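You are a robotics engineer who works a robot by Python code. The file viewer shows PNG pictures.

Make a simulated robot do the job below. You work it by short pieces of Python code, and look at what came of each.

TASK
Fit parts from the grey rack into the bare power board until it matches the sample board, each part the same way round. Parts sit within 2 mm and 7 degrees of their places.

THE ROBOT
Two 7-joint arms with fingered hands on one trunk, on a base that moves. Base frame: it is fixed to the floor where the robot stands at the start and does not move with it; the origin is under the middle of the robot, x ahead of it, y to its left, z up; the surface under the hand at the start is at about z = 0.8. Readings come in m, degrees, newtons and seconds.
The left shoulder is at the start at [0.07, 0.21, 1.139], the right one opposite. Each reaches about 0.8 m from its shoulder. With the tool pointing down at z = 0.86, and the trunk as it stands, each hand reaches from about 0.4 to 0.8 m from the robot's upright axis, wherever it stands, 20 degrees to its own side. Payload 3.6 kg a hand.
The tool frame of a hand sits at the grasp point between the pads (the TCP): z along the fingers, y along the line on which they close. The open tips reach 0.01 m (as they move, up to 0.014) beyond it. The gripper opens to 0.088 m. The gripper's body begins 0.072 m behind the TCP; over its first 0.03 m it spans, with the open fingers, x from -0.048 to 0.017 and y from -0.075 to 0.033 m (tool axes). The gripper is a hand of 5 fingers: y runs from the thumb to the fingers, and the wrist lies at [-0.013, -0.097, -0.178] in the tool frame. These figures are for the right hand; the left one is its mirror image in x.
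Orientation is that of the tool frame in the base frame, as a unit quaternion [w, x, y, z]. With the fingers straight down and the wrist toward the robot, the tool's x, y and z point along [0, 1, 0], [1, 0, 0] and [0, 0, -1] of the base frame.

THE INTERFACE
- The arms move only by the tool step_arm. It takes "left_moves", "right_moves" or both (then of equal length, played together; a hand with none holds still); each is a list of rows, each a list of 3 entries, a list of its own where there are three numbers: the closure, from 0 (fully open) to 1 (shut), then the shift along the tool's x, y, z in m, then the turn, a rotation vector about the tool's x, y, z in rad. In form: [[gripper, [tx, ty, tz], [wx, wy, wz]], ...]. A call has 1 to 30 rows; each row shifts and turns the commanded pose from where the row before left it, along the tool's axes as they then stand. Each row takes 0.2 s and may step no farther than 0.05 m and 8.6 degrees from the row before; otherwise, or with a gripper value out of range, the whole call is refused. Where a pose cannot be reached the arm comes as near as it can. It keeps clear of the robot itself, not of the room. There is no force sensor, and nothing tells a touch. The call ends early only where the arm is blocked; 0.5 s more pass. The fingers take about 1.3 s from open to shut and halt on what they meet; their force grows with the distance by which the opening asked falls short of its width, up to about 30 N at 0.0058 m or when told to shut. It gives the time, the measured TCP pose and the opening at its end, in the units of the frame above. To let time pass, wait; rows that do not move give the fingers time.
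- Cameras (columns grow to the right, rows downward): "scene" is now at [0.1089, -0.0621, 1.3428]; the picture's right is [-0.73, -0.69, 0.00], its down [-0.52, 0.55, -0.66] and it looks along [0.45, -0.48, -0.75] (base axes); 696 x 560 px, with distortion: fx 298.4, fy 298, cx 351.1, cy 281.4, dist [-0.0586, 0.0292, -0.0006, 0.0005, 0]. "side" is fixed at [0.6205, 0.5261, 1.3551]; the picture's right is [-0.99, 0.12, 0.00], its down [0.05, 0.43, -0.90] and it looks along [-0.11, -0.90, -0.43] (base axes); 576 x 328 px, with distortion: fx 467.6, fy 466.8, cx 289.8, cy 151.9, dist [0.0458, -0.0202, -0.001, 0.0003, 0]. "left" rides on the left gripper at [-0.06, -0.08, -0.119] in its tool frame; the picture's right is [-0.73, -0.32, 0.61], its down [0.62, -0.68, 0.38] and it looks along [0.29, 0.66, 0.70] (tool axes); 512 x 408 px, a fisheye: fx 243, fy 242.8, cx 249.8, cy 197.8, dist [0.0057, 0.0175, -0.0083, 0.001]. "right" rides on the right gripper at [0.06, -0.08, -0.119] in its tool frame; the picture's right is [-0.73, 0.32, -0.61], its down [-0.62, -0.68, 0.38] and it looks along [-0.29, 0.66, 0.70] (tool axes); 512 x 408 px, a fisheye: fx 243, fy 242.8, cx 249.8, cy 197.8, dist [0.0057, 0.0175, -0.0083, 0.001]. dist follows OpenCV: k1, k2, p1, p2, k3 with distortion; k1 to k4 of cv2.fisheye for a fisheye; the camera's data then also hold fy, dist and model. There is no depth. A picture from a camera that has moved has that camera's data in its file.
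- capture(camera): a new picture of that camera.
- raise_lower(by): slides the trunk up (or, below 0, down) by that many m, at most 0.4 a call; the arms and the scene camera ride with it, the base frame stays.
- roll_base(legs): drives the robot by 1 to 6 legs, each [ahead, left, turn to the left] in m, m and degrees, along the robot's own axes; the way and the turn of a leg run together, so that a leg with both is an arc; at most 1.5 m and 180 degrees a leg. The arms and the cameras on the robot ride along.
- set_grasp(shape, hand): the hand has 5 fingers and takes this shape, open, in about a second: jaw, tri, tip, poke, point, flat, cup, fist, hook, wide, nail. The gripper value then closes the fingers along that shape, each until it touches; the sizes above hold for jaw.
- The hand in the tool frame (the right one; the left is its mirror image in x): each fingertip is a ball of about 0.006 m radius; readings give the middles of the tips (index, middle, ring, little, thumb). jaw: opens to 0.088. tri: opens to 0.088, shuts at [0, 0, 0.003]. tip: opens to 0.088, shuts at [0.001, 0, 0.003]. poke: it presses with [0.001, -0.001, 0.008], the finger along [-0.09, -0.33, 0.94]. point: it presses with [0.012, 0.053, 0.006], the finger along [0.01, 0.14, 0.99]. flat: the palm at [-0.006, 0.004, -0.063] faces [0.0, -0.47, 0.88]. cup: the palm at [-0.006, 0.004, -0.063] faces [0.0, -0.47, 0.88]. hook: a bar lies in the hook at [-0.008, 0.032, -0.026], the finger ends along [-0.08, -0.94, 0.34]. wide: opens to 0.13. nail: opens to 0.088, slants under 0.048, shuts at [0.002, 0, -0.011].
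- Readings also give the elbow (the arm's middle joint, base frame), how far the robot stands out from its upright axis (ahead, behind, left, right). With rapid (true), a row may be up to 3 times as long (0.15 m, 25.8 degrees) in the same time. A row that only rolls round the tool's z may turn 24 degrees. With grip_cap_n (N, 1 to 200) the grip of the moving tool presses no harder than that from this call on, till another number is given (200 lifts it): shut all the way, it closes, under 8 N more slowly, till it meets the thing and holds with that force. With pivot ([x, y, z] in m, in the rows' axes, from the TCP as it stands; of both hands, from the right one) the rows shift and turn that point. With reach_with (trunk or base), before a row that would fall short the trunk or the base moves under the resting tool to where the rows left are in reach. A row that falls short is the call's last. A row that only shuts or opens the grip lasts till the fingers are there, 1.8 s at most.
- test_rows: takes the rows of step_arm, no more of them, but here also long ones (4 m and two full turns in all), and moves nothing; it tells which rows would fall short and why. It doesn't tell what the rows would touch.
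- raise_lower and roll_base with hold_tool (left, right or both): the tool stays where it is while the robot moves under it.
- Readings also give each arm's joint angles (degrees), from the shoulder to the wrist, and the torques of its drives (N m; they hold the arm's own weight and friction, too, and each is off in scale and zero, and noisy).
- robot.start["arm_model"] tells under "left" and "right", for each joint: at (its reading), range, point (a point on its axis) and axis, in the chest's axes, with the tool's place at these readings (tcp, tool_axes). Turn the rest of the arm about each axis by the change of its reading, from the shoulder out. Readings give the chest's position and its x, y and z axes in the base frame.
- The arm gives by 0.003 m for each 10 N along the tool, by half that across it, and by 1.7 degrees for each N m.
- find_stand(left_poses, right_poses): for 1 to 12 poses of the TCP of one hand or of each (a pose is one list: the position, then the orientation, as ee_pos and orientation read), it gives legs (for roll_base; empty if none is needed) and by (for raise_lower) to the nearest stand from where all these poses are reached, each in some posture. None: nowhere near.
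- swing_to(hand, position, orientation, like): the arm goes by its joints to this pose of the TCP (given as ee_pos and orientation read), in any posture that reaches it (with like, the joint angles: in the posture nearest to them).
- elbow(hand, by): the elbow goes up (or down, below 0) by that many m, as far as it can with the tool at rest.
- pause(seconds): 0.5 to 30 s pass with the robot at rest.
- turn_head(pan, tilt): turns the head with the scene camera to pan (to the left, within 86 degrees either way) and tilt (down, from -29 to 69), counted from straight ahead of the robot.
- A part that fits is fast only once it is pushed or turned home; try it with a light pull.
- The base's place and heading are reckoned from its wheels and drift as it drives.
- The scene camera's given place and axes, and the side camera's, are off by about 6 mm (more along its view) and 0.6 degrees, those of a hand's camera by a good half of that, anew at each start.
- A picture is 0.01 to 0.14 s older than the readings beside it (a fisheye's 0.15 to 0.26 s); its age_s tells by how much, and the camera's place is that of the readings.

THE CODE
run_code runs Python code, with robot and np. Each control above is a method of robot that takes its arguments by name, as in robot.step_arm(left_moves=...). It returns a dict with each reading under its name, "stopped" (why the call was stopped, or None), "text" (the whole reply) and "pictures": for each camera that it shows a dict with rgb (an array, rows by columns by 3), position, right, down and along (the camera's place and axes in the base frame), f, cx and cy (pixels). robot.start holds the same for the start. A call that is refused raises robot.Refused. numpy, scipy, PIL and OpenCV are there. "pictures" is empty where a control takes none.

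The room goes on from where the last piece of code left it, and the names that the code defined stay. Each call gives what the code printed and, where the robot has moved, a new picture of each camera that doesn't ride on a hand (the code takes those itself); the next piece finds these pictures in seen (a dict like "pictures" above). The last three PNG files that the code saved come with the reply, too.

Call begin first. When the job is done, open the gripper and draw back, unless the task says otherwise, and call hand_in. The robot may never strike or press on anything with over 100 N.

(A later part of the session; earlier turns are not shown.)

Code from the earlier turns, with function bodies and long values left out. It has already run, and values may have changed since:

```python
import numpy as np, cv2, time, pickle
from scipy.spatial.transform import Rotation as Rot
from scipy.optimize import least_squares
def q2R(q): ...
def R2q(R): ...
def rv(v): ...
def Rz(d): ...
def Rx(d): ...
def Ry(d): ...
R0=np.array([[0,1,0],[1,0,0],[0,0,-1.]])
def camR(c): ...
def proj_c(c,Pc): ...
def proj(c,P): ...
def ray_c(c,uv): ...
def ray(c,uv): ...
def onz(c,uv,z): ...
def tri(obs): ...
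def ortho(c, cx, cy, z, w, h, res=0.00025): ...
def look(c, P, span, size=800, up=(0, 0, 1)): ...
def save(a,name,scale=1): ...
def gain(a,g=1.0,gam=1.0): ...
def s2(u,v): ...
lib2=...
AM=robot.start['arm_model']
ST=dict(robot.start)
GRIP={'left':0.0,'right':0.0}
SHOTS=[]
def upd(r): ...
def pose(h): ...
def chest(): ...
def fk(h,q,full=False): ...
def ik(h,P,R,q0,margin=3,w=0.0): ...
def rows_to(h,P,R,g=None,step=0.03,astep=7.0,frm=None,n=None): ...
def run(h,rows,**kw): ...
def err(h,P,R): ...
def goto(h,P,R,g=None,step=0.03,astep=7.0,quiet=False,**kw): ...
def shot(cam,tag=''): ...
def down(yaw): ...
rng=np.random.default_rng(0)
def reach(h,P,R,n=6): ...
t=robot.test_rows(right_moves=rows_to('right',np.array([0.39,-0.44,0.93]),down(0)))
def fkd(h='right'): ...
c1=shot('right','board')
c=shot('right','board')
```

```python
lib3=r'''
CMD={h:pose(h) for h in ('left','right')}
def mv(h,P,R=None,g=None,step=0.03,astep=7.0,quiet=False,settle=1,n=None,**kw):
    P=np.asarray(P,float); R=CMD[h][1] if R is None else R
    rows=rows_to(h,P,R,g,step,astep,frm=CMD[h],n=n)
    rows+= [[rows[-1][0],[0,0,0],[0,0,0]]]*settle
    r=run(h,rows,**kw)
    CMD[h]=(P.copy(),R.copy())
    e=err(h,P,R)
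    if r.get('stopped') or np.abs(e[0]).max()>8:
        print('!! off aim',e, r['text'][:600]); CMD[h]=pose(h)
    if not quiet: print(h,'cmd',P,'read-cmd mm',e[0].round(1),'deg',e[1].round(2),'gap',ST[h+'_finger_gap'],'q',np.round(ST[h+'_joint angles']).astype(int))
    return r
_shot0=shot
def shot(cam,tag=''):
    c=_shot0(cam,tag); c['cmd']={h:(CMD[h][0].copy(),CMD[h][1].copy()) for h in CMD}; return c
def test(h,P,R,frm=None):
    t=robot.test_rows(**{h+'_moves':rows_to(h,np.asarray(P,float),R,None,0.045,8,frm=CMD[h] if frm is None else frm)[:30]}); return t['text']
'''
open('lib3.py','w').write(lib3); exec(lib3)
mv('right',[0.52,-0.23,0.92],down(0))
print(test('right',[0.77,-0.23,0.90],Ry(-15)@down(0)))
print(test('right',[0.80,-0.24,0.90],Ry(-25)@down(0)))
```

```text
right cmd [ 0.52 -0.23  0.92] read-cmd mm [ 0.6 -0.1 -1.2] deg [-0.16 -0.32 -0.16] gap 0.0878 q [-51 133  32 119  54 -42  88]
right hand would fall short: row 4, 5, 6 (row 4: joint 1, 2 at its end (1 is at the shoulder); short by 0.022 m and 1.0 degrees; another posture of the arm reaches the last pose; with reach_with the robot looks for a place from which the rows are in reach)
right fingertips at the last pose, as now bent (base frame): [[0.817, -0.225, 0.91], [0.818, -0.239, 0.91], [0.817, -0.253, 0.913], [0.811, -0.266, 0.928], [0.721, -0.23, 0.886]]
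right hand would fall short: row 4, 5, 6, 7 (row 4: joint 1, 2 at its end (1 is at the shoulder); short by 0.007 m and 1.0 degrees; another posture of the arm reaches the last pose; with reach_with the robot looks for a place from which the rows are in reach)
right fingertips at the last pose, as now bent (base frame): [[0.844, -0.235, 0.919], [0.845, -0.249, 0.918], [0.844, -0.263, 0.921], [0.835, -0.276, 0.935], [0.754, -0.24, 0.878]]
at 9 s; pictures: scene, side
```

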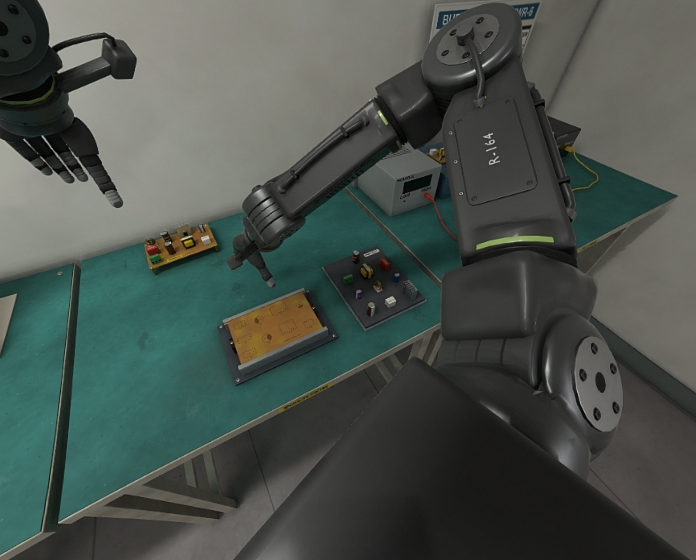

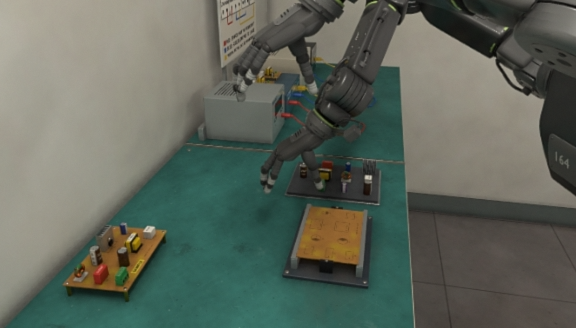

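```python
import copy
def with_trunk(dz,dx=0,dy=0,fn=None):
    old=ST['chest position']; ST['chest position']=list(np.array(old)+[dx,dy,dz])
    try: return fn()
    finally: ST['chest position']=old
def marg(h,q):
    rg=np.array(AM[h]['range']); return np.minimum(q-rg[:,0],rg[:,1]-q)
def ikc(h,P,R,q0,qref=None,w=0.02):
    # IK that keeps away from the limits
    rg=np.array(AM[h]['range']); mid=rg.mean(1); half=(rg[:,1]-rg[:,0])/2
    def f(q):
        p,r=fk(h,q); x=(q-mid)/half
        return np.r_[(p-P)*1000,np.degrees(Rot.from_matrix(r@R.T).as_rotvec())*2,0.3*x+1.0*x**7]
    def J(q):
        p,r,pts,axs=fk(h,q,True); x=(q-mid)/half
        return np.vstack([np.cross(axs,p-pts).T*1000*np.pi/180,axs.T*2,np.diag((0.3+7*x**6)/half)])
    s=least_squares(f,np.clip(q0,rg[:,0]+1.1,rg[:,1]-1.1),jac=J,bounds=(rg[:,0]+1,rg[:,1]-1),max_nfev=80)
    return s.x,float(np.linalg.norm(s.fun[:6]))
t0=time.time()
for dz in (0,0.12,0.22):
  for name,P in [('board',[0.45,-0.2,0.86]),('rack',[0.39,-0.44,0.84])]:
    def fn():
        out={}
        for sgn in (1,-1):
            q=np.array([20,50,-20,100,30,-50,0.]) if not out else out[-17][0]
            for k in range(0,5):
                yaw=-17+sgn*45*k
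                for y2 in ([yaw] if k==0 else [yaw-sgn*22,yaw]):
                    q,e=ikc('right',np.array(P),down(y2),q)
                out[yaw]=(q,e)
        for y in sorted(out): print(dz,name,y,out[y][0].round(0),round(out[y][1],1),'m',marg('right',out[y][0]).min().round(0))
    with_trunk(dz,fn=fn)
print(time.time()-t0)
```

```text
0 board -197 [ 104.   34. -146.   76.  161.  -80.  171.] 81.8 m 1.0
0 board -152 [ 111.   22. -146.   85.  136.  -80.  171.] 38.8 m 1.0
0 board -107 [ 116.   14. -146.  101.  110.  -78.  171.] 3.3 m 1.0
0 board -62 [ 117.   23. -143.  120.   74.  -75.  156.] 0.0 m 4.0
0 board -17 [ 104.   50. -129.  131.   39.  -73.  112.] 0.0 m 8.0
0 board 28 [ 61.  69. -79. 127.  50. -52.  39.] 0.0 m 17.0
0 board 73 [ 64.  66. -77. 111.  97. -52. -37.] 0.0 m 29.0
0 board 118 [  90.   53. -109.   93.  128.  -68.  -92.] 0.0 m 13.0
0 board 163 [ 105.   31. -136.   83.  142.  -80. -136.] 0.1 m 1.0
0 rack -197 [-62. 146.  -7.  78. 163. -74. 171.] 12.0 m 1.0
0 rack -152 [-57. 141.   6.  94. 122. -70. 170.] 0.0 m 2.0
0 rack -107 [-51. 134.   7. 112.  82. -68. 160.] 0.0 m 12.0
0 rack -62 [-38. 117.  -3. 125.  44. -63. 134.] 0.0 m 18.0
0 rack -17 [ 25. 101. -59. 124.  35. -38.  77.] 0.0 m 20.0
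0 rack 28 [ 45. 100. -75. 109. 110. -26. -35.] 0.0 m 35.0
0 rack 73 [ 22.  88. -43.  91. 128. -62. -88.] 0.0 m 19.0
0 rack 118 [ 110.   70. -143.   78.  139.  -80. -130.] 0.1 m 1.0
0 rack 163 [ 114.   66. -146.   88.  119.  -80. -153.] 22.2 m 1.0
0.12 board -197 [  85.   24. -146.   56.  163.  -80.  171.] 65.4 m 1.0
0.12 board -152 [  90.   14. -146.   64.  135.  -80.  171.] 29.8 m 1.0
0.12 board -107 [  96.   12. -146.   86.  102.  -73.  171.] 7.9 m 1.0
0.12 board -62 [  94.   23. -140.  107.   58.  -77.  160.] 0.0 m 4.0
0.12 board -17 [  73.   49. -115.  117.   20.  -71.  111.] 0.0 m 10.0
0.12 board 28 [ 34.  60. -66. 113.  35. -44.  34.] 0.0 m 31.0
0.12 board 73 [ 43.  57. -69.  98.  90. -45. -48.] 0.0 m 36.0
0.12 board 118 [  69.   47. -100.   80.  120.  -63. -100.] 0.0 m 18.0
0.12 board 163 [  85.   28. -128.   69.  133.  -76. -139.] 0.0 m 5.0
0.12 rack -197 [  84.   48. -146.   54.  143.  -80.  171.] 27.7 m 1.0
0.12 rack -152 [  91.   47. -146.   76.  106.  -75.  171.] 6.6 m 1.0
0.12 rack -107 [  87.   59. -135.   98.   62.  -78.  160.] 0.0 m 3.0
0.12 rack -62 [  57.   76. -101.  111.   25.  -70.  125.] 0.0 m 11.0
0.12 rack -17 [  6.  85. -51. 109.  14. -35.  87.] 0.0 m 35.0
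0.12 rack 28 [ -9.  83. -31.  95. 110. -18. -46.] 0.0 m 49.0
0.12 rack 73 [ 15.  72. -42.  76. 121. -59. -97.] 0.0 m 22.0
0.12 rack 118 [  71.   63. -114.   61.  135.  -75. -138.] 0.0 m 6.0
0.12 rack 163 [  83.   52. -135.   63.  126.  -80. -166.] 0.1 m 1.0
0.22 board -197 [ 10. -22.  23.  82. -25. -80. 171.] 90.7 m 1.0
0.22 board -152 [  8. -22.  14.  80. -47. -80. 140.] 70.9 m 1.0
0.22 board -107 [  7. -22.   9.  81. -58. -80. 103.] 28.7 m 1.0
0.22 board -62 [  1. -15.  -1.  89. -48. -74.  68.] 0.0 m 7.0
0.22 board -17 [ -5.  10. -14. 100. -13. -61.  37.] 0.0 m 20.0
0.22 board 28 [ 21.  49. -60.  96.  29. -34.  26.] 0.0 m 47.0
0.22 board 73 [ 31.  46. -62.  80.  90. -43. -63.] 0.0 m 38.0
0.22 board 118 [  55.   36.  -93.   60.  118.  -63. -112.] 0.0 m 18.0
0.22 board 163 [  68.   19. -123.   45.  130.  -77. -149.] 0.1 m 4.0
0.22 rack -197 [  63.   15.  140.   30. -132.  -80.  157.] 0.3 m 1.0
0.22 rack -152 [  59.   -7.  111.   56. -117.  -63.  115.] 0.0 m 16.0
0.22 rack -107 [ 19. -13.  48.  79. -58. -69.  74.] 0.0 m 10.0
0.22 rack -62 [-10.  32.  -5.  92.  -6. -67.  78.] 0.0 m 14.0
0.22 rack -17 [ -8.  62. -33.  91.  10. -30.  70.] 0.0 m 51.0
0.22 rack 28 [ 28.  71. -81.  76. -19.  12.  84.] 0.0 m 66.0
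0.22 rack 73 [ 37.  61. -81.  52. -37.  53.  61.] 0.0 m 28.0
0.22 rack 118 [  55.   43. -118.   26.  -28.   78.   24.] 0.1 m 3.0
0.22 rack 163 [  61.   36. -130.   30.  -45.   80.   -0.] 0.1 m 1.0
6.199766159057617
at 9 s; pictures: none, as the robot has not moved
```

```python
print(test('left',[0.56,0.18,1.08],down(0)))
mv('left',[0.56,0.18,1.08],down(0))
mv('right',[0.50,-0.32,1.0],down(0))
Rt=Ry(-20)@down(0); Pt=np.array([0.66,-0.28,1.0])
q,e=ikc('right',Pt,Rt,np.array([60,60,-70,90,60,-60,30.])); print(q,e)
def swing(h,P,R,like):
    r=upd(robot.swing_to(hand=h,position=[float(x) for x in P],orientation=R2q(R),like=[float(x) for x in like]))
    CMD[h]=(np.array(P,float),R.copy()); print('swung',err(h,np.array(P),R),ST[h+'_joint angles'],'chest',ST['chest position']); return r
r=swing('right',Pt,Rt,q)
print(test('right',[0.80,-0.24,0.905],Ry(-20)@down(0)))
```

```text
every row is in reach
left fingertips at the last pose, as now bent (base frame): [[0.608, 0.177, 1.078], [0.609, 0.191, 1.077], [0.609, 0.205, 1.08], [0.607, 0.218, 1.096], [0.509, 0.182, 1.079]]
left cmd [0.56 0.18 1.08] read-cmd mm [-1.3  2.4  0.7] deg [-0.08 -0.08 -0.16] gap 0.0876 q [ 128   46 -118  106   83  -64   62]
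right cmd [ 0.5  -0.32  1.  ] read-cmd mm [-0.5  2.2 -0.3] deg [-0.32  0.   -0.16] gap 0.0878 q [-25 119  18 119  77 -43  56]
[ 79.6774  56.3849 -76.9221  95.2188  44.0081 -52.2061  50.8481] 0.001708344842288962
swung (array([0.5, 0.3, 0.5]), array([ 0.0939,  0.2094, -0.0657])) [80.8, 56.7, -77.7, 96.2, 44.2, -52.8, 51.6] chest [0.0036, -0.0004, 1.1366]
every row is in reach
right fingertips at the last pose, as now bent (base frame): [[0.847, -0.235, 0.92], [0.848, -0.249, 0.919], [0.847, -0.263, 0.922], [0.84, -0.276, 0.936], [0.753, -0.24, 0.887]]
at 18 s; pictures: scene, side
```

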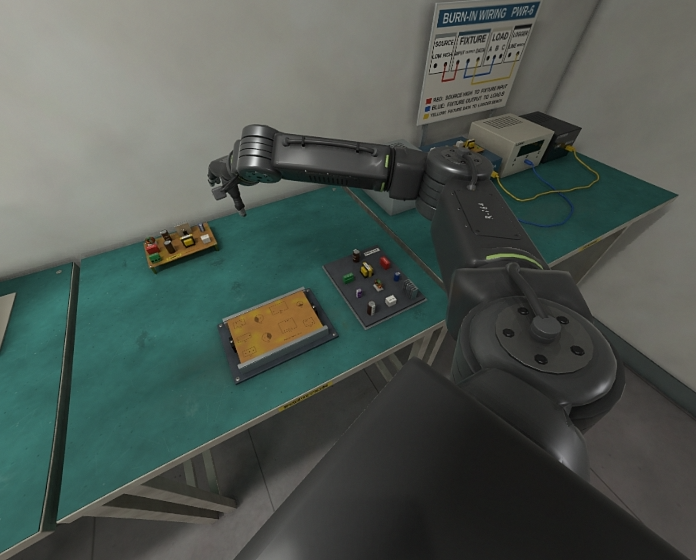

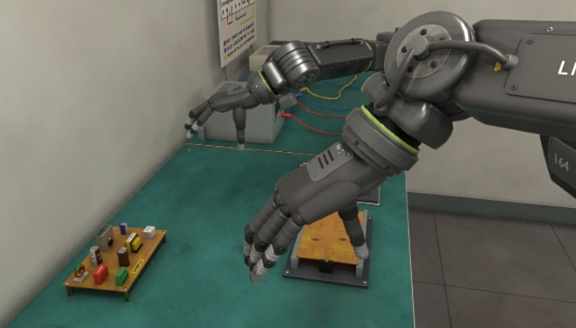

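```python
TIPS={}
def grip(h,g,n=1,**kw):
    r=run(h,[[float(g),[0,0,0],[0,0,0]]]*n,**kw); return r
ims=[]
for shp in ('tri','tip'):
    upd(robot.set_grasp(shape=shp,hand='right')); GRIP['right']=0
    for g in (0.0,0.4,0.55,0.7,0.8,0.9,1.0):
        grip('right',g,2)
        TIPS[shp,g]=(ST['right_finger_gap'],np.array(ST['right_fingertips']))
        print(shp,g,ST['right_finger_gap'],(np.array(ST['right_fingertips'])*1000).round(1).tolist())
        if g in(0.55,0.8): ims.append(shot('right','hand'+shp)['rgb'])
    grip('right',0.0)
save(np.vstack([np.hstack(ims[:2]),np.hstack(ims[2:])]),'a.png',1.3)
```

```text
tri 0.0 0.0863 [[6.1, 49.2, 2.1], [-7.1, 49.8, 3.3], [-21.0, -5.3, -46.5], [-31.4, -6.8, -52.0], [0.1, -50.8, 0.0]]
tri 0.4 0.0522 [[7.0, 31.9, 3.6], [-7.3, 31.6, 3.4], [-21.2, -5.5, -46.3], [-31.4, -6.8, -52.0], [-0.3, -33.2, 3.0]]
tri 0.55 0.0384 [[6.3, 25.8, 3.1], [-6.4, 26.2, 3.2], [-20.9, -6.4, -45.4], [-30.0, -6.9, -52.7], [0.2, -26.4, 2.1]]
tri 0.7 0.0242 [[7.6, 19.4, 3.9], [-7.5, 20.1, 2.3], [-21.0, -6.4, -46.4], [-30.9, -6.9, -52.3], [0.2, -20.0, 3.1]]
tri 0.8 0.0156 [[7.3, 13.9, 2.8], [-7.0, 14.5, 2.8], [-21.0, -6.4, -46.4], [-30.9, -6.9, -52.3], [-0.4, -13.5, 2.7]]
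tri 0.9 0.0096 [[7.4, 10.5, 2.6], [-7.1, 9.7, 2.8], [-21.0, -6.4, -46.4], [-30.9, -6.9, -52.3], [-0.4, -9.8, 1.9]]
tri 1.0 0.0 [[5.8, 1.5, 2.4], [-7.8, 2.3, 2.2], [-21.4, -5.7, -49.0], [-29.6, -7.5, -53.2], [0.5, 4.0, -1.0]]
tip 0.0 0.0863 [[-0.1, 47.3, 1.5], [-8.1, -3.5, -40.4], [-20.3, -6.5, -47.4], [-30.8, -7.2, -52.1], [-0.3, -50.0, 1.3]]
tip 0.4 0.0526 [[-0.1, 32.1, 3.1], [-7.0, -2.5, -39.1], [-21.7, -6.1, -45.8], [-30.8, -7.2, -52.1], [-0.3, -33.0, 3.0]]
tip 0.55 0.0391 [[-0.5, 24.5, 3.3], [-6.8, -3.5, -40.0], [-21.7, -6.1, -45.8], [-30.8, -7.2, -52.1], [0.3, -26.2, 2.8]]
tip 0.7 0.0255 [[-0.5, 18.9, 3.5], [-7.5, -2.6, -39.4], [-21.0, -5.7, -46.9], [-30.8, -7.2, -52.1], [-0.1, -19.8, 2.6]]
tip 0.8 0.0149 [[1.5, 11.6, 3.3], [-7.2, -2.9, -39.9], [-21.0, -5.7, -46.9], [-30.8, -7.2, -52.1], [0.4, -10.7, 1.9]]
tip 0.9 0.0101 [[1.2, 8.5, 1.8], [-7.2, -2.9, -39.9], [-21.0, -5.7, -46.9], [-30.3, -6.4, -52.1], [-0.2, -7.7, 2.2]]
tip 1.0 0.0 [[7.0, -22.7, -13.3], [-8.1, 0.0, -44.1], [-21.3, -5.9, -49.8], [-30.9, -6.7, -54.9], [-3.2, 13.0, -5.9]]
at 47 s; pictures: scene, side, a.png
```

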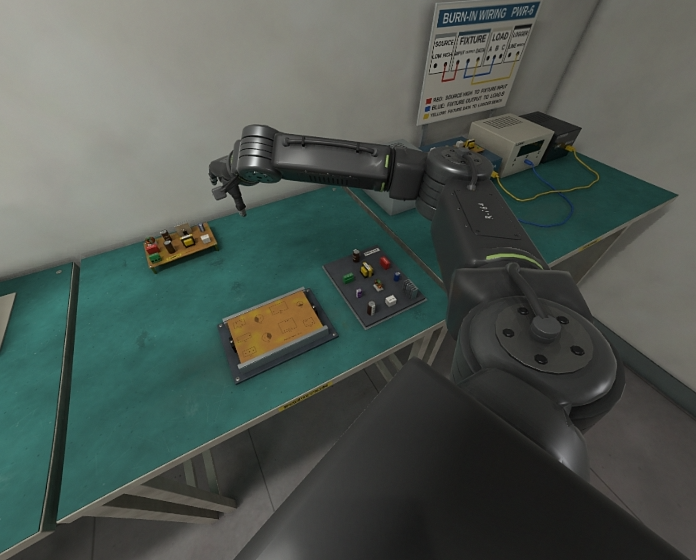

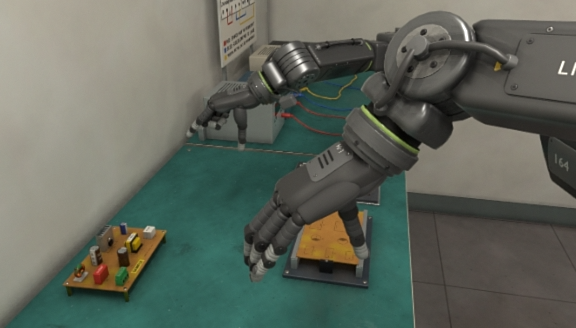

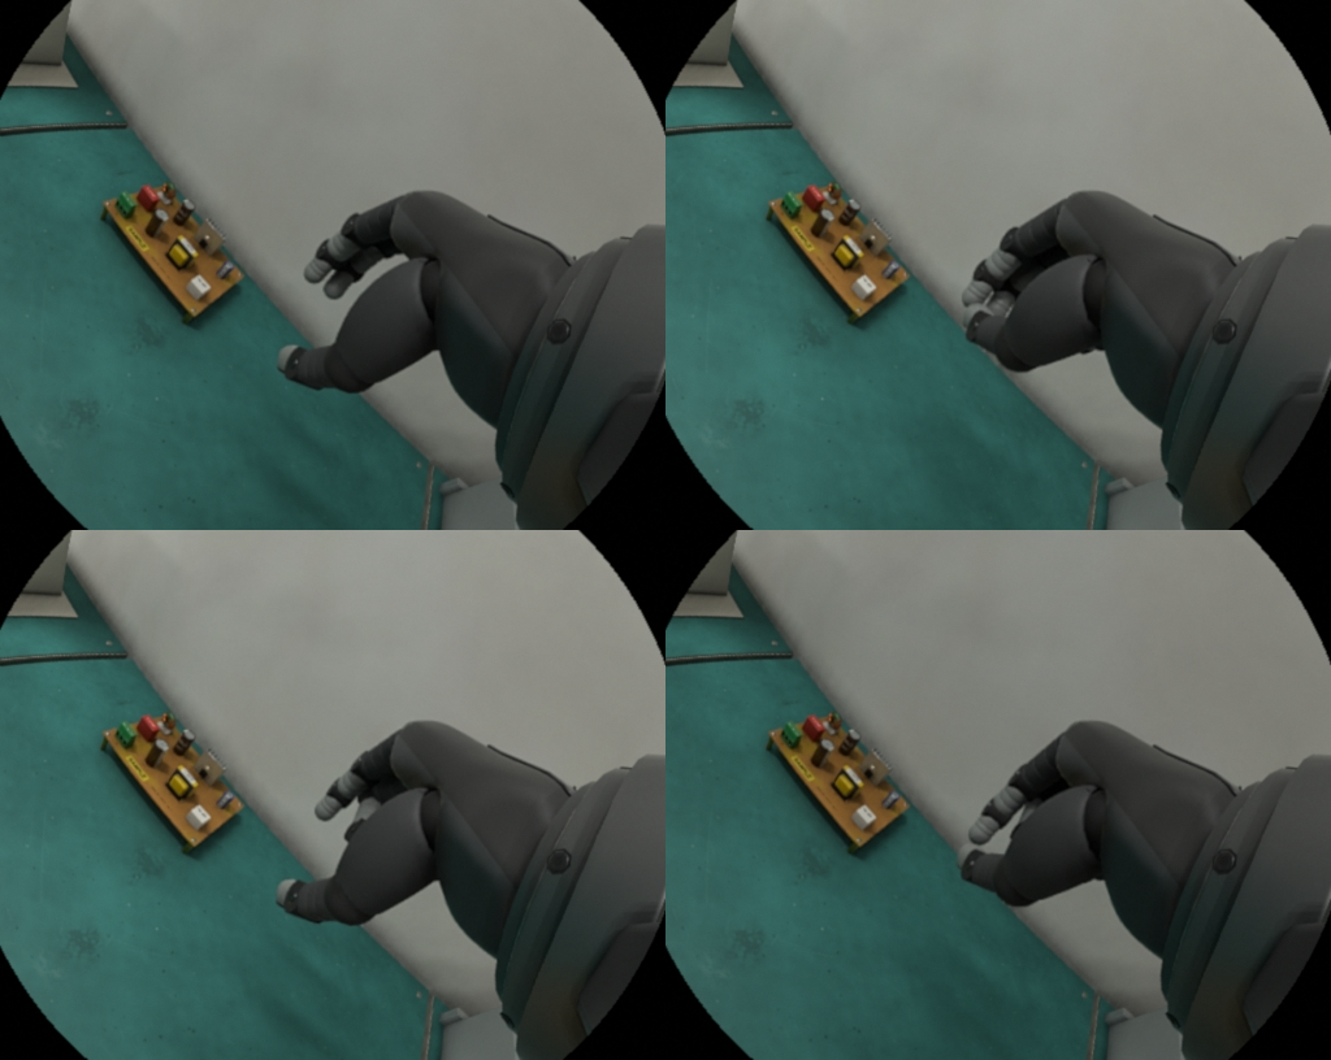

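```python
upd(robot.set_grasp(shape='tri',hand='right')); GRIP['right']=0
grip('right',0.75)
mv('right',[0.80,-0.25,0.93],Ry(-20)@down(0))
c1=shot('right','sample')
mv('right',[0.825,-0.235,0.895],Ry(-18)@down(0))
c=shot('right','sample')
save(c['rgb'],'a.png',2)
v=look(c,[0.815,-0.175,0.835],0.21,(1400,900)); save(gain(v['rgb'],1.4),'b.png')
```

```text
right cmd [ 0.8  -0.25  0.93] read-cmd mm [ 1.   0.9 -0.5] deg [-0.07  0.21 -0.09] gap 0.0214 q [ 79  24 -78  39  55 -33  28]
!! off aim (array([-10.8,  -5. ,  14.4]), array([-0.0127, -0.8847,  0.08  ])) time: 55.6
left_ee_pos: [0.5583, 0.1815, 1.0808]
left_orientation: [0.001, 0.708, 0.706, 0.0]
left_finger_gap: 0.0876
left_shape: jaw
left_fingertips: [[-0.0048, 0.0491, 0.0015], [0.0086, 0.0496, 0.003], [0.0229, 0.0503, -0.0004], [0.0358, 0.0483, -0.0159], [0.0004, -0.0505, 0.0003]]
left_joint angles: [128.5, 45.6, -117.6, 106.2, 83.0, -64.1, 62.1]
left_joint torques: [10.62, -4.27, 6.99, -2.71, -0.36, 0.32, -0.05]
left_elbow: [0.2632, 0.4114, 1.2735]
right_ee_pos: [0.8142, -0.24, 0.9094]
right_orientation: [0.116, 0.697, 0.698, 0.116]
right_finger_gap: 0.0214
right_shape: tri
right_fingertip
right cmd [ 0.825 -0.235  0.895] read-cmd mm [-10.8  -5.   14.4] deg [-0.01 -0.88  0.08] gap 0.0214 q [ 79  11 -73  15  68 -28   6]
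at 56 s; pictures: scene, side, a.png, b.png
```

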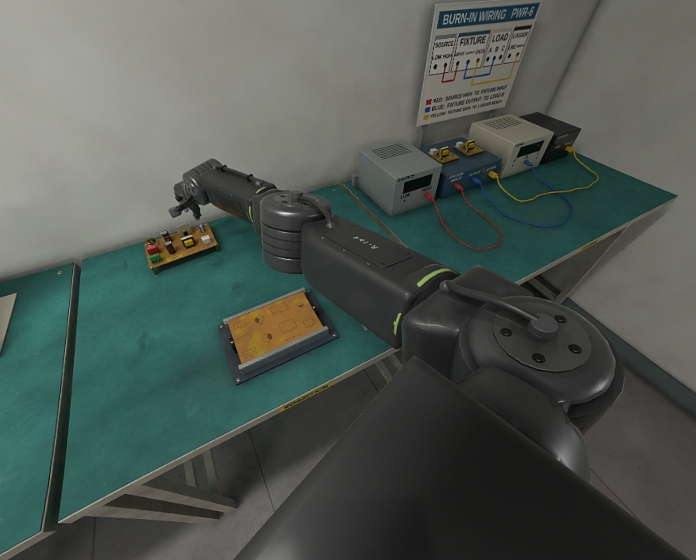

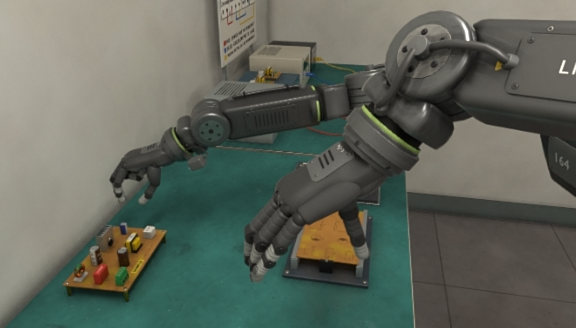

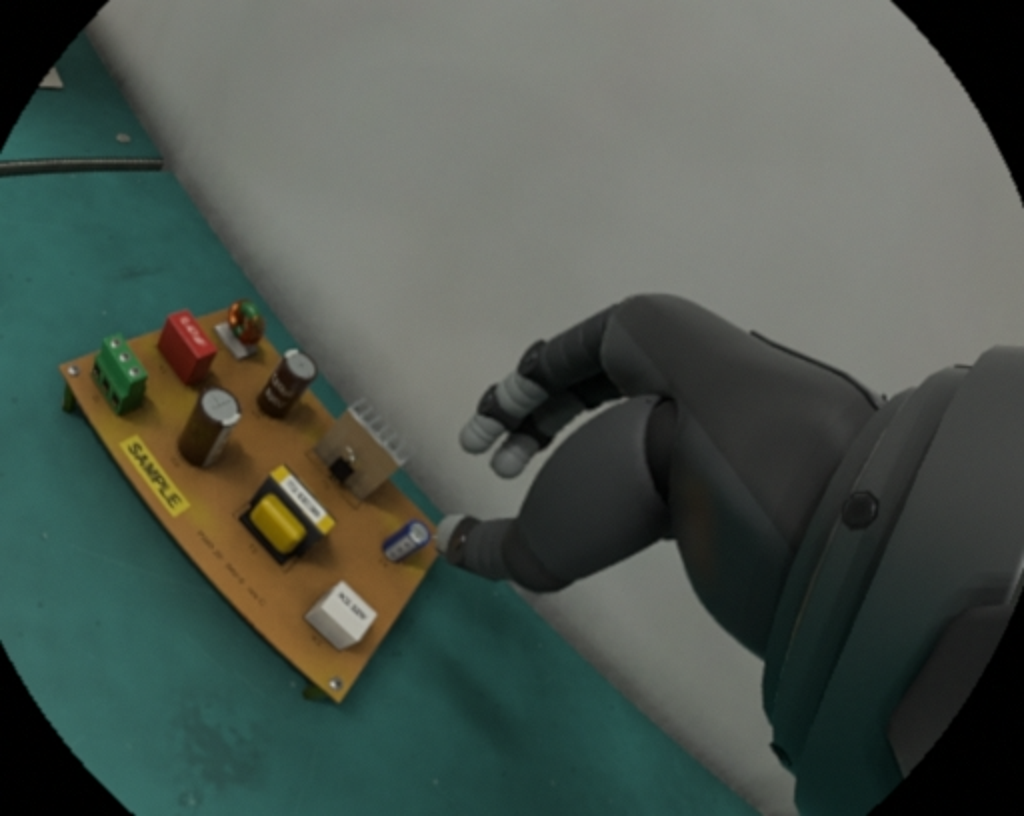

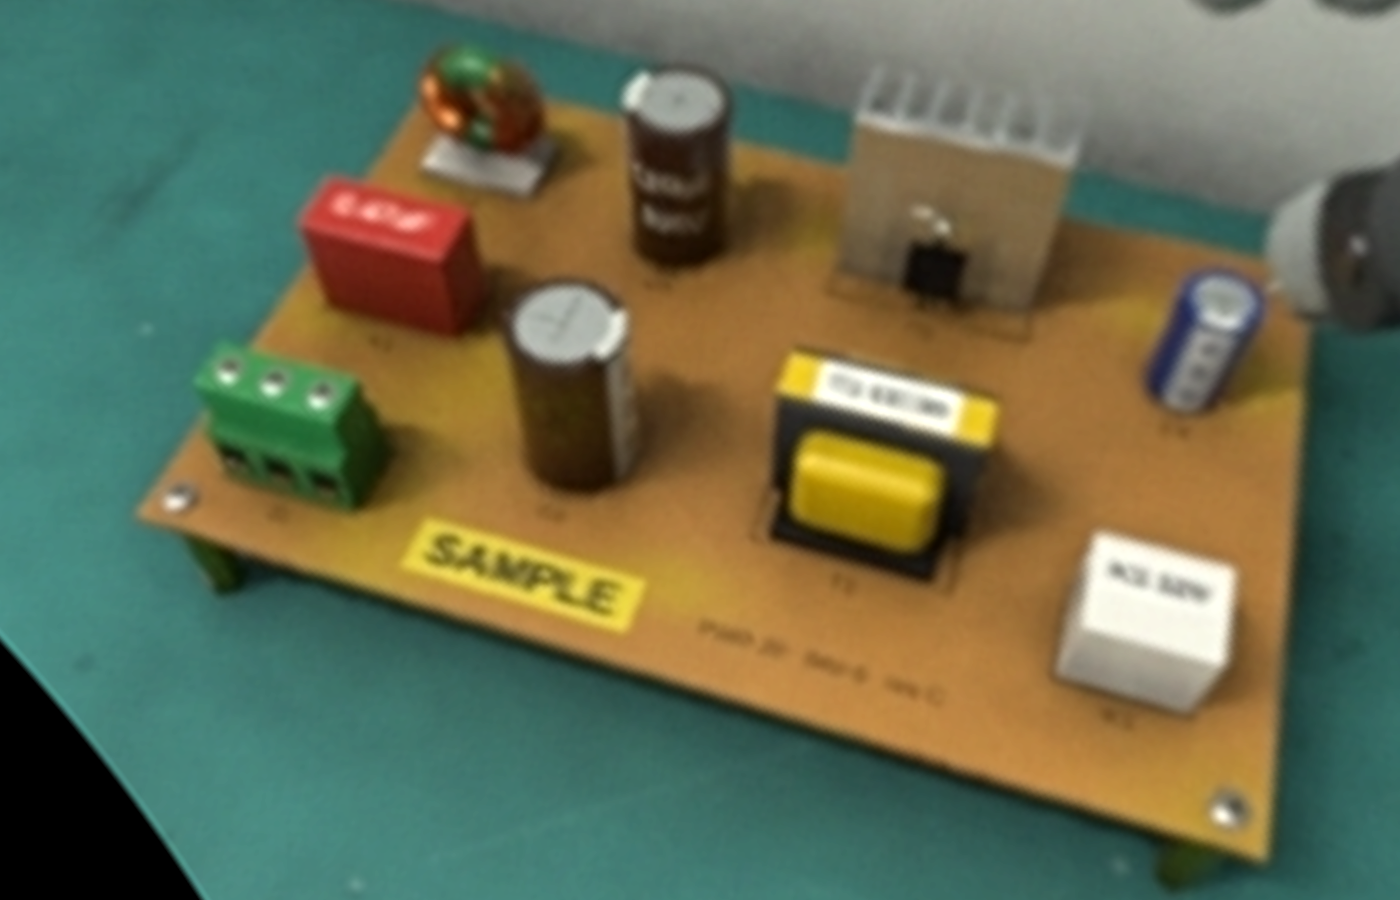

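```python
cs=[]
mv('right',[0.77,-0.22,0.92],Ry(-20)@down(0))
Rt=Rz(15)@Ry(-28)@down(0)
print(test('right',[0.81,-0.16,0.90],Rt)[:150])
mv('right',[0.80,-0.16,0.905],Rt)
c=shot('right','sample'); cs.append(c)
v=look(c,[0.83,-0.13,0.84],0.13,(1200,800)); save(gain(v['rgb'],1.4),'a.png')
mv('right',[0.775,-0.27,0.91],Rz(-25)@Ry(-15)@down(0))
c=shot('right','sample'); cs.append(c)
v=look(c,[0.80,-0.21,0.84],0.15,(1200,800)); save(gain(v['rgb'],1.4),'b.png')
mv('right',[0.62,-0.28,0.95],down(0))
mv('right',[0.55,-0.28,0.93],down(0))
r=upd(robot.raise_lower(by=0.15,hold_tool='right'))
print(ST['chest position'],pose('right')[0],pose('left')[0],ST['right_joint angles'])
CMD['left']=pose('left')
```

```text
right cmd [ 0.77 -0.22  0.92] read-cmd mm [-0.9  0.3  1.7] deg [ 0.17  0.13 -0.05] gap 0.0214 q [ 81  31 -90  59  44 -36  52]
every row is in reach
right fingertips at the last pose, as now bent (base frame): [[0.824, -0.149, 0.906], [0.827, -0.163, 0.906], [0.788, -0.188, 0.
right cmd [ 0.8   -0.16   0.905] read-cmd mm [-1.4 -0.2  0. ] deg [-0.04  0.36  0.07] gap 0.0214 q [ 80  21 -96  42  64 -13  29]
right cmd [ 0.775 -0.27   0.91 ] read-cmd mm [-0.6  0.5  0.8] deg [0.07 0.09 0.2 ] gap 0.0214 q [ 81  24 -87  46  38 -53  66]
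right cmd [ 0.62 -0.28  0.95] read-cmd mm [-1.8 -0.5  2.9] deg [ 0.16  0.   -0.32] gap 0.0214 q [ 87  55 -87  93  64 -62  44]
right cmd [ 0.55 -0.28  0.93] read-cmd mm [-0.3  1.8  1.1] deg [ 0.08 -0.08 -0.32] gap 0.0214 q [ 86  65 -90 110  58 -62  54]
[0.0037, 0.0007, 1.2885] [ 0.55   -0.2778  0.9308] [0.5588 0.1808 1.2301] [68.9, 59.6, -95.2, 100.7, 38.8, -46.8, 64.5]
at 67 s; pictures: scene, side, a.png, b.png
```

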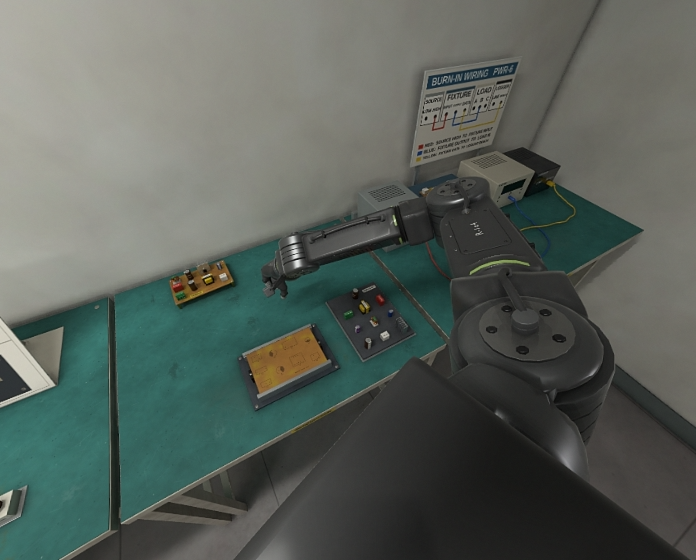

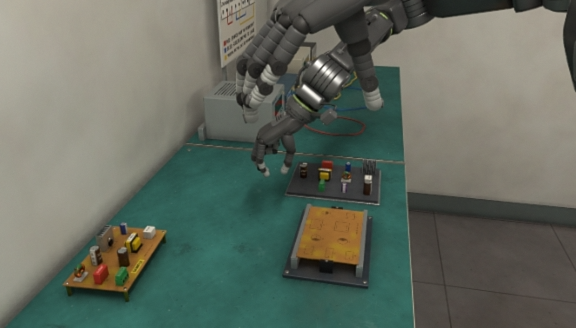

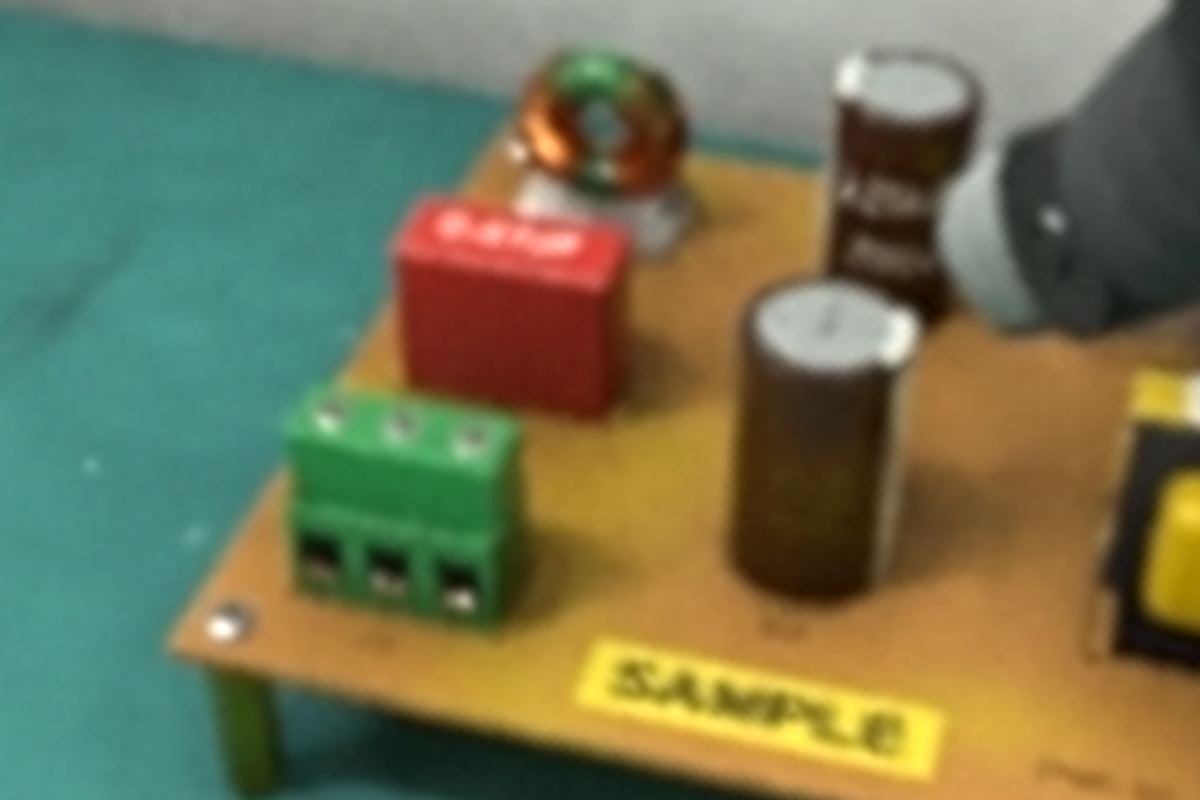

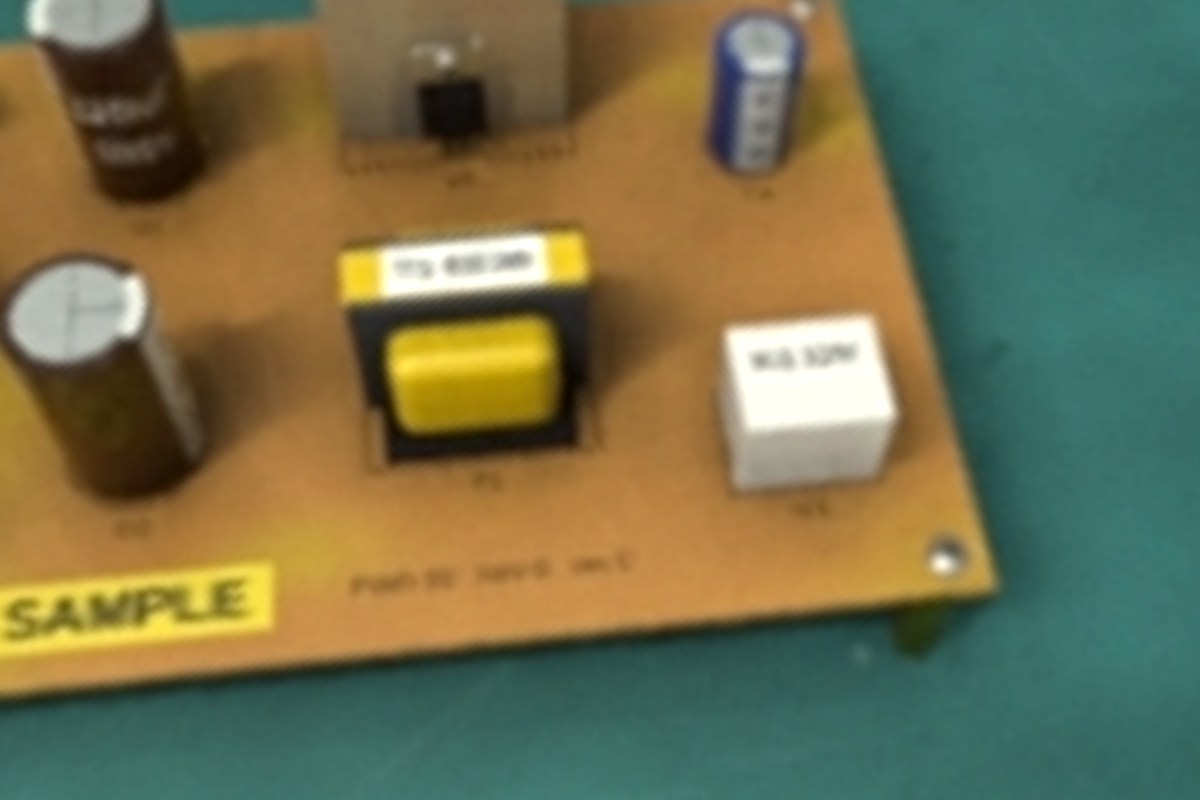

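```python
BC=np.array([0.452,-0.197,0.832])
def viewpose(C,yaw,h,off=(0.04,-0.015),tilt=np.eye(3)):
    R=tilt@down(yaw); P=np.array(C)-down(yaw)@np.array([off[0],off[1],0]); P[2]=h; return P,R
cal=[]
plan=[(-17,0.93,(0.04,-0.015),np.eye(3)),(-17,0.87,(0.04,-0.03),np.eye(3)),(-50,0.88,(0.04,-0.02),np.eye(3)),(-17,0.88,(0.03,0.0),Ry(-15)),(0,0.87,(0.06,0.0),Rx(12)),
      (28,0.87,(0.04,-0.02),np.eye(3)),(28,0.92,(0.04,0.02),Rx(-12)),(73,0.87,(0.04,-0.02),np.eye(3)),(73,0.90,(0.05,0.02),Ry(-12)),(73,0.93,(0.03,-0.02),Ry(10)),(110,0.875,(0.04,-0.02),np.eye(3)),(140,0.88,(0.04,-0.02),np.eye(3)),(50,0.865,(0.02,0.0),np.eye(3))]
for yaw,h,off,tl in plan:
    P,R=viewpose(BC,yaw,h,off,tl)
    t=test('right',P,R)
    if not t.startswith('every row'): print('skip',yaw,t[:200]); continue
    mv('right',P,R,settle=2); cal.append(shot('right','cal'))
ims=[cv2.resize(ortho(c,BC[0],BC[1],0.832,0.22,0.16,0.0006),None,fx=1,fy=1) for c in cal]
while len(ims)%4: ims.append(ims[0]*0)
save(np.vstack([np.hstack(ims[i:i+4]) for i in range(0,len(ims),4)]),'a.png')
```

```text
right cmd [ 0.4546 -0.2396  0.93  ] read-cmd mm [-0.   2.3  1.9] deg [ 0.07 -0.09 -0.25] gap 0.0214 q [ 60  61 -92 123  23 -74  94]
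right cmd [ 0.469 -0.244  0.87 ] read-cmd mm [-1.3  0.   1.4] deg [ 0.16 -0.02  0.01] gap 0.0214 q [ 56  56 -95 112  17 -66  97]
right cmd [ 0.4342 -0.238   0.88  ] read-cmd mm [-0.1  2.5  0.7] deg [ 0.11  0.04 -0.27] gap 0.0214 q [  85   39 -132  115   38  -81  147]
right cmd [ 0.4432 -0.2257  0.88  ] read-cmd mm [-0.1  2.3  1.3] deg [-0.12  0.32 -0.15] gap 0.0214 q [  77   49 -133  121   -3  -76  132]
right cmd [ 0.452 -0.257  0.87 ] read-cmd mm [-0.8  1.1  2.8] deg [0.1  0.06 0.17] gap 0.0214 q [  78   64 -126  111    9  -32  106]
right cmd [ 0.4884 -0.2229  0.87  ] read-cmd mm [-0.1  0.1  1.3] deg [ 0.06  0.1  -0.16] gap 0.0214 q [  84   54 -129  103   24  -23   71]
right cmd [ 0.4531 -0.2417  0.92  ] read-cmd mm [-0.3  1.4  1.4] deg [ 0.15 -0.13 -0.19] gap 0.0214 q [  87   61 -123  119   32  -45   56]
right cmd [ 0.4961 -0.1896  0.87  ] read-cmd mm [-0.5  1.9  2.1] deg [ 0.1  -0.13 -0.25] gap 0.0214 q [  75   49 -112   87  119  -29  -60]
right cmd [ 0.494  -0.2307  0.9   ] read-cmd mm [0.5 3.1 1.1] deg [-0.    0.17 -0.22] gap 0.0214 q [  76   61 -112   97  112  -21  -64]
right cmd [ 0.4865 -0.1866  0.93  ] read-cmd mm [0.3 2.2 2.7] deg [-0.23  0.24 -0.18] gap 0.0214 q [  83   50 -112   89  122  -43  -52]
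right cmd [ 0.4827 -0.1645  0.875 ] read-cmd mm [-1.3  2.   2.6] deg [0.21 0.15 0.04] gap 0.0214 q [  72   40 -104   75  125  -57  -94]
right cmd [ 0.4624 -0.1535  0.88  ] read-cmd mm [-0.5  2.1  3.1] deg [ 0.26 -0.01 -0.05] gap 0.0214 q [  73   33 -105   71  122  -73 -113]
right cmd [ 0.4673 -0.2099  0.865 ] read-cmd mm [-1.   1.3  2.2] deg [-0.22  0.08  0.01] gap 0.0214 q [  80   56 -123  101   66  -14   10]
at 89 s; pictures: scene, side, a.png
```

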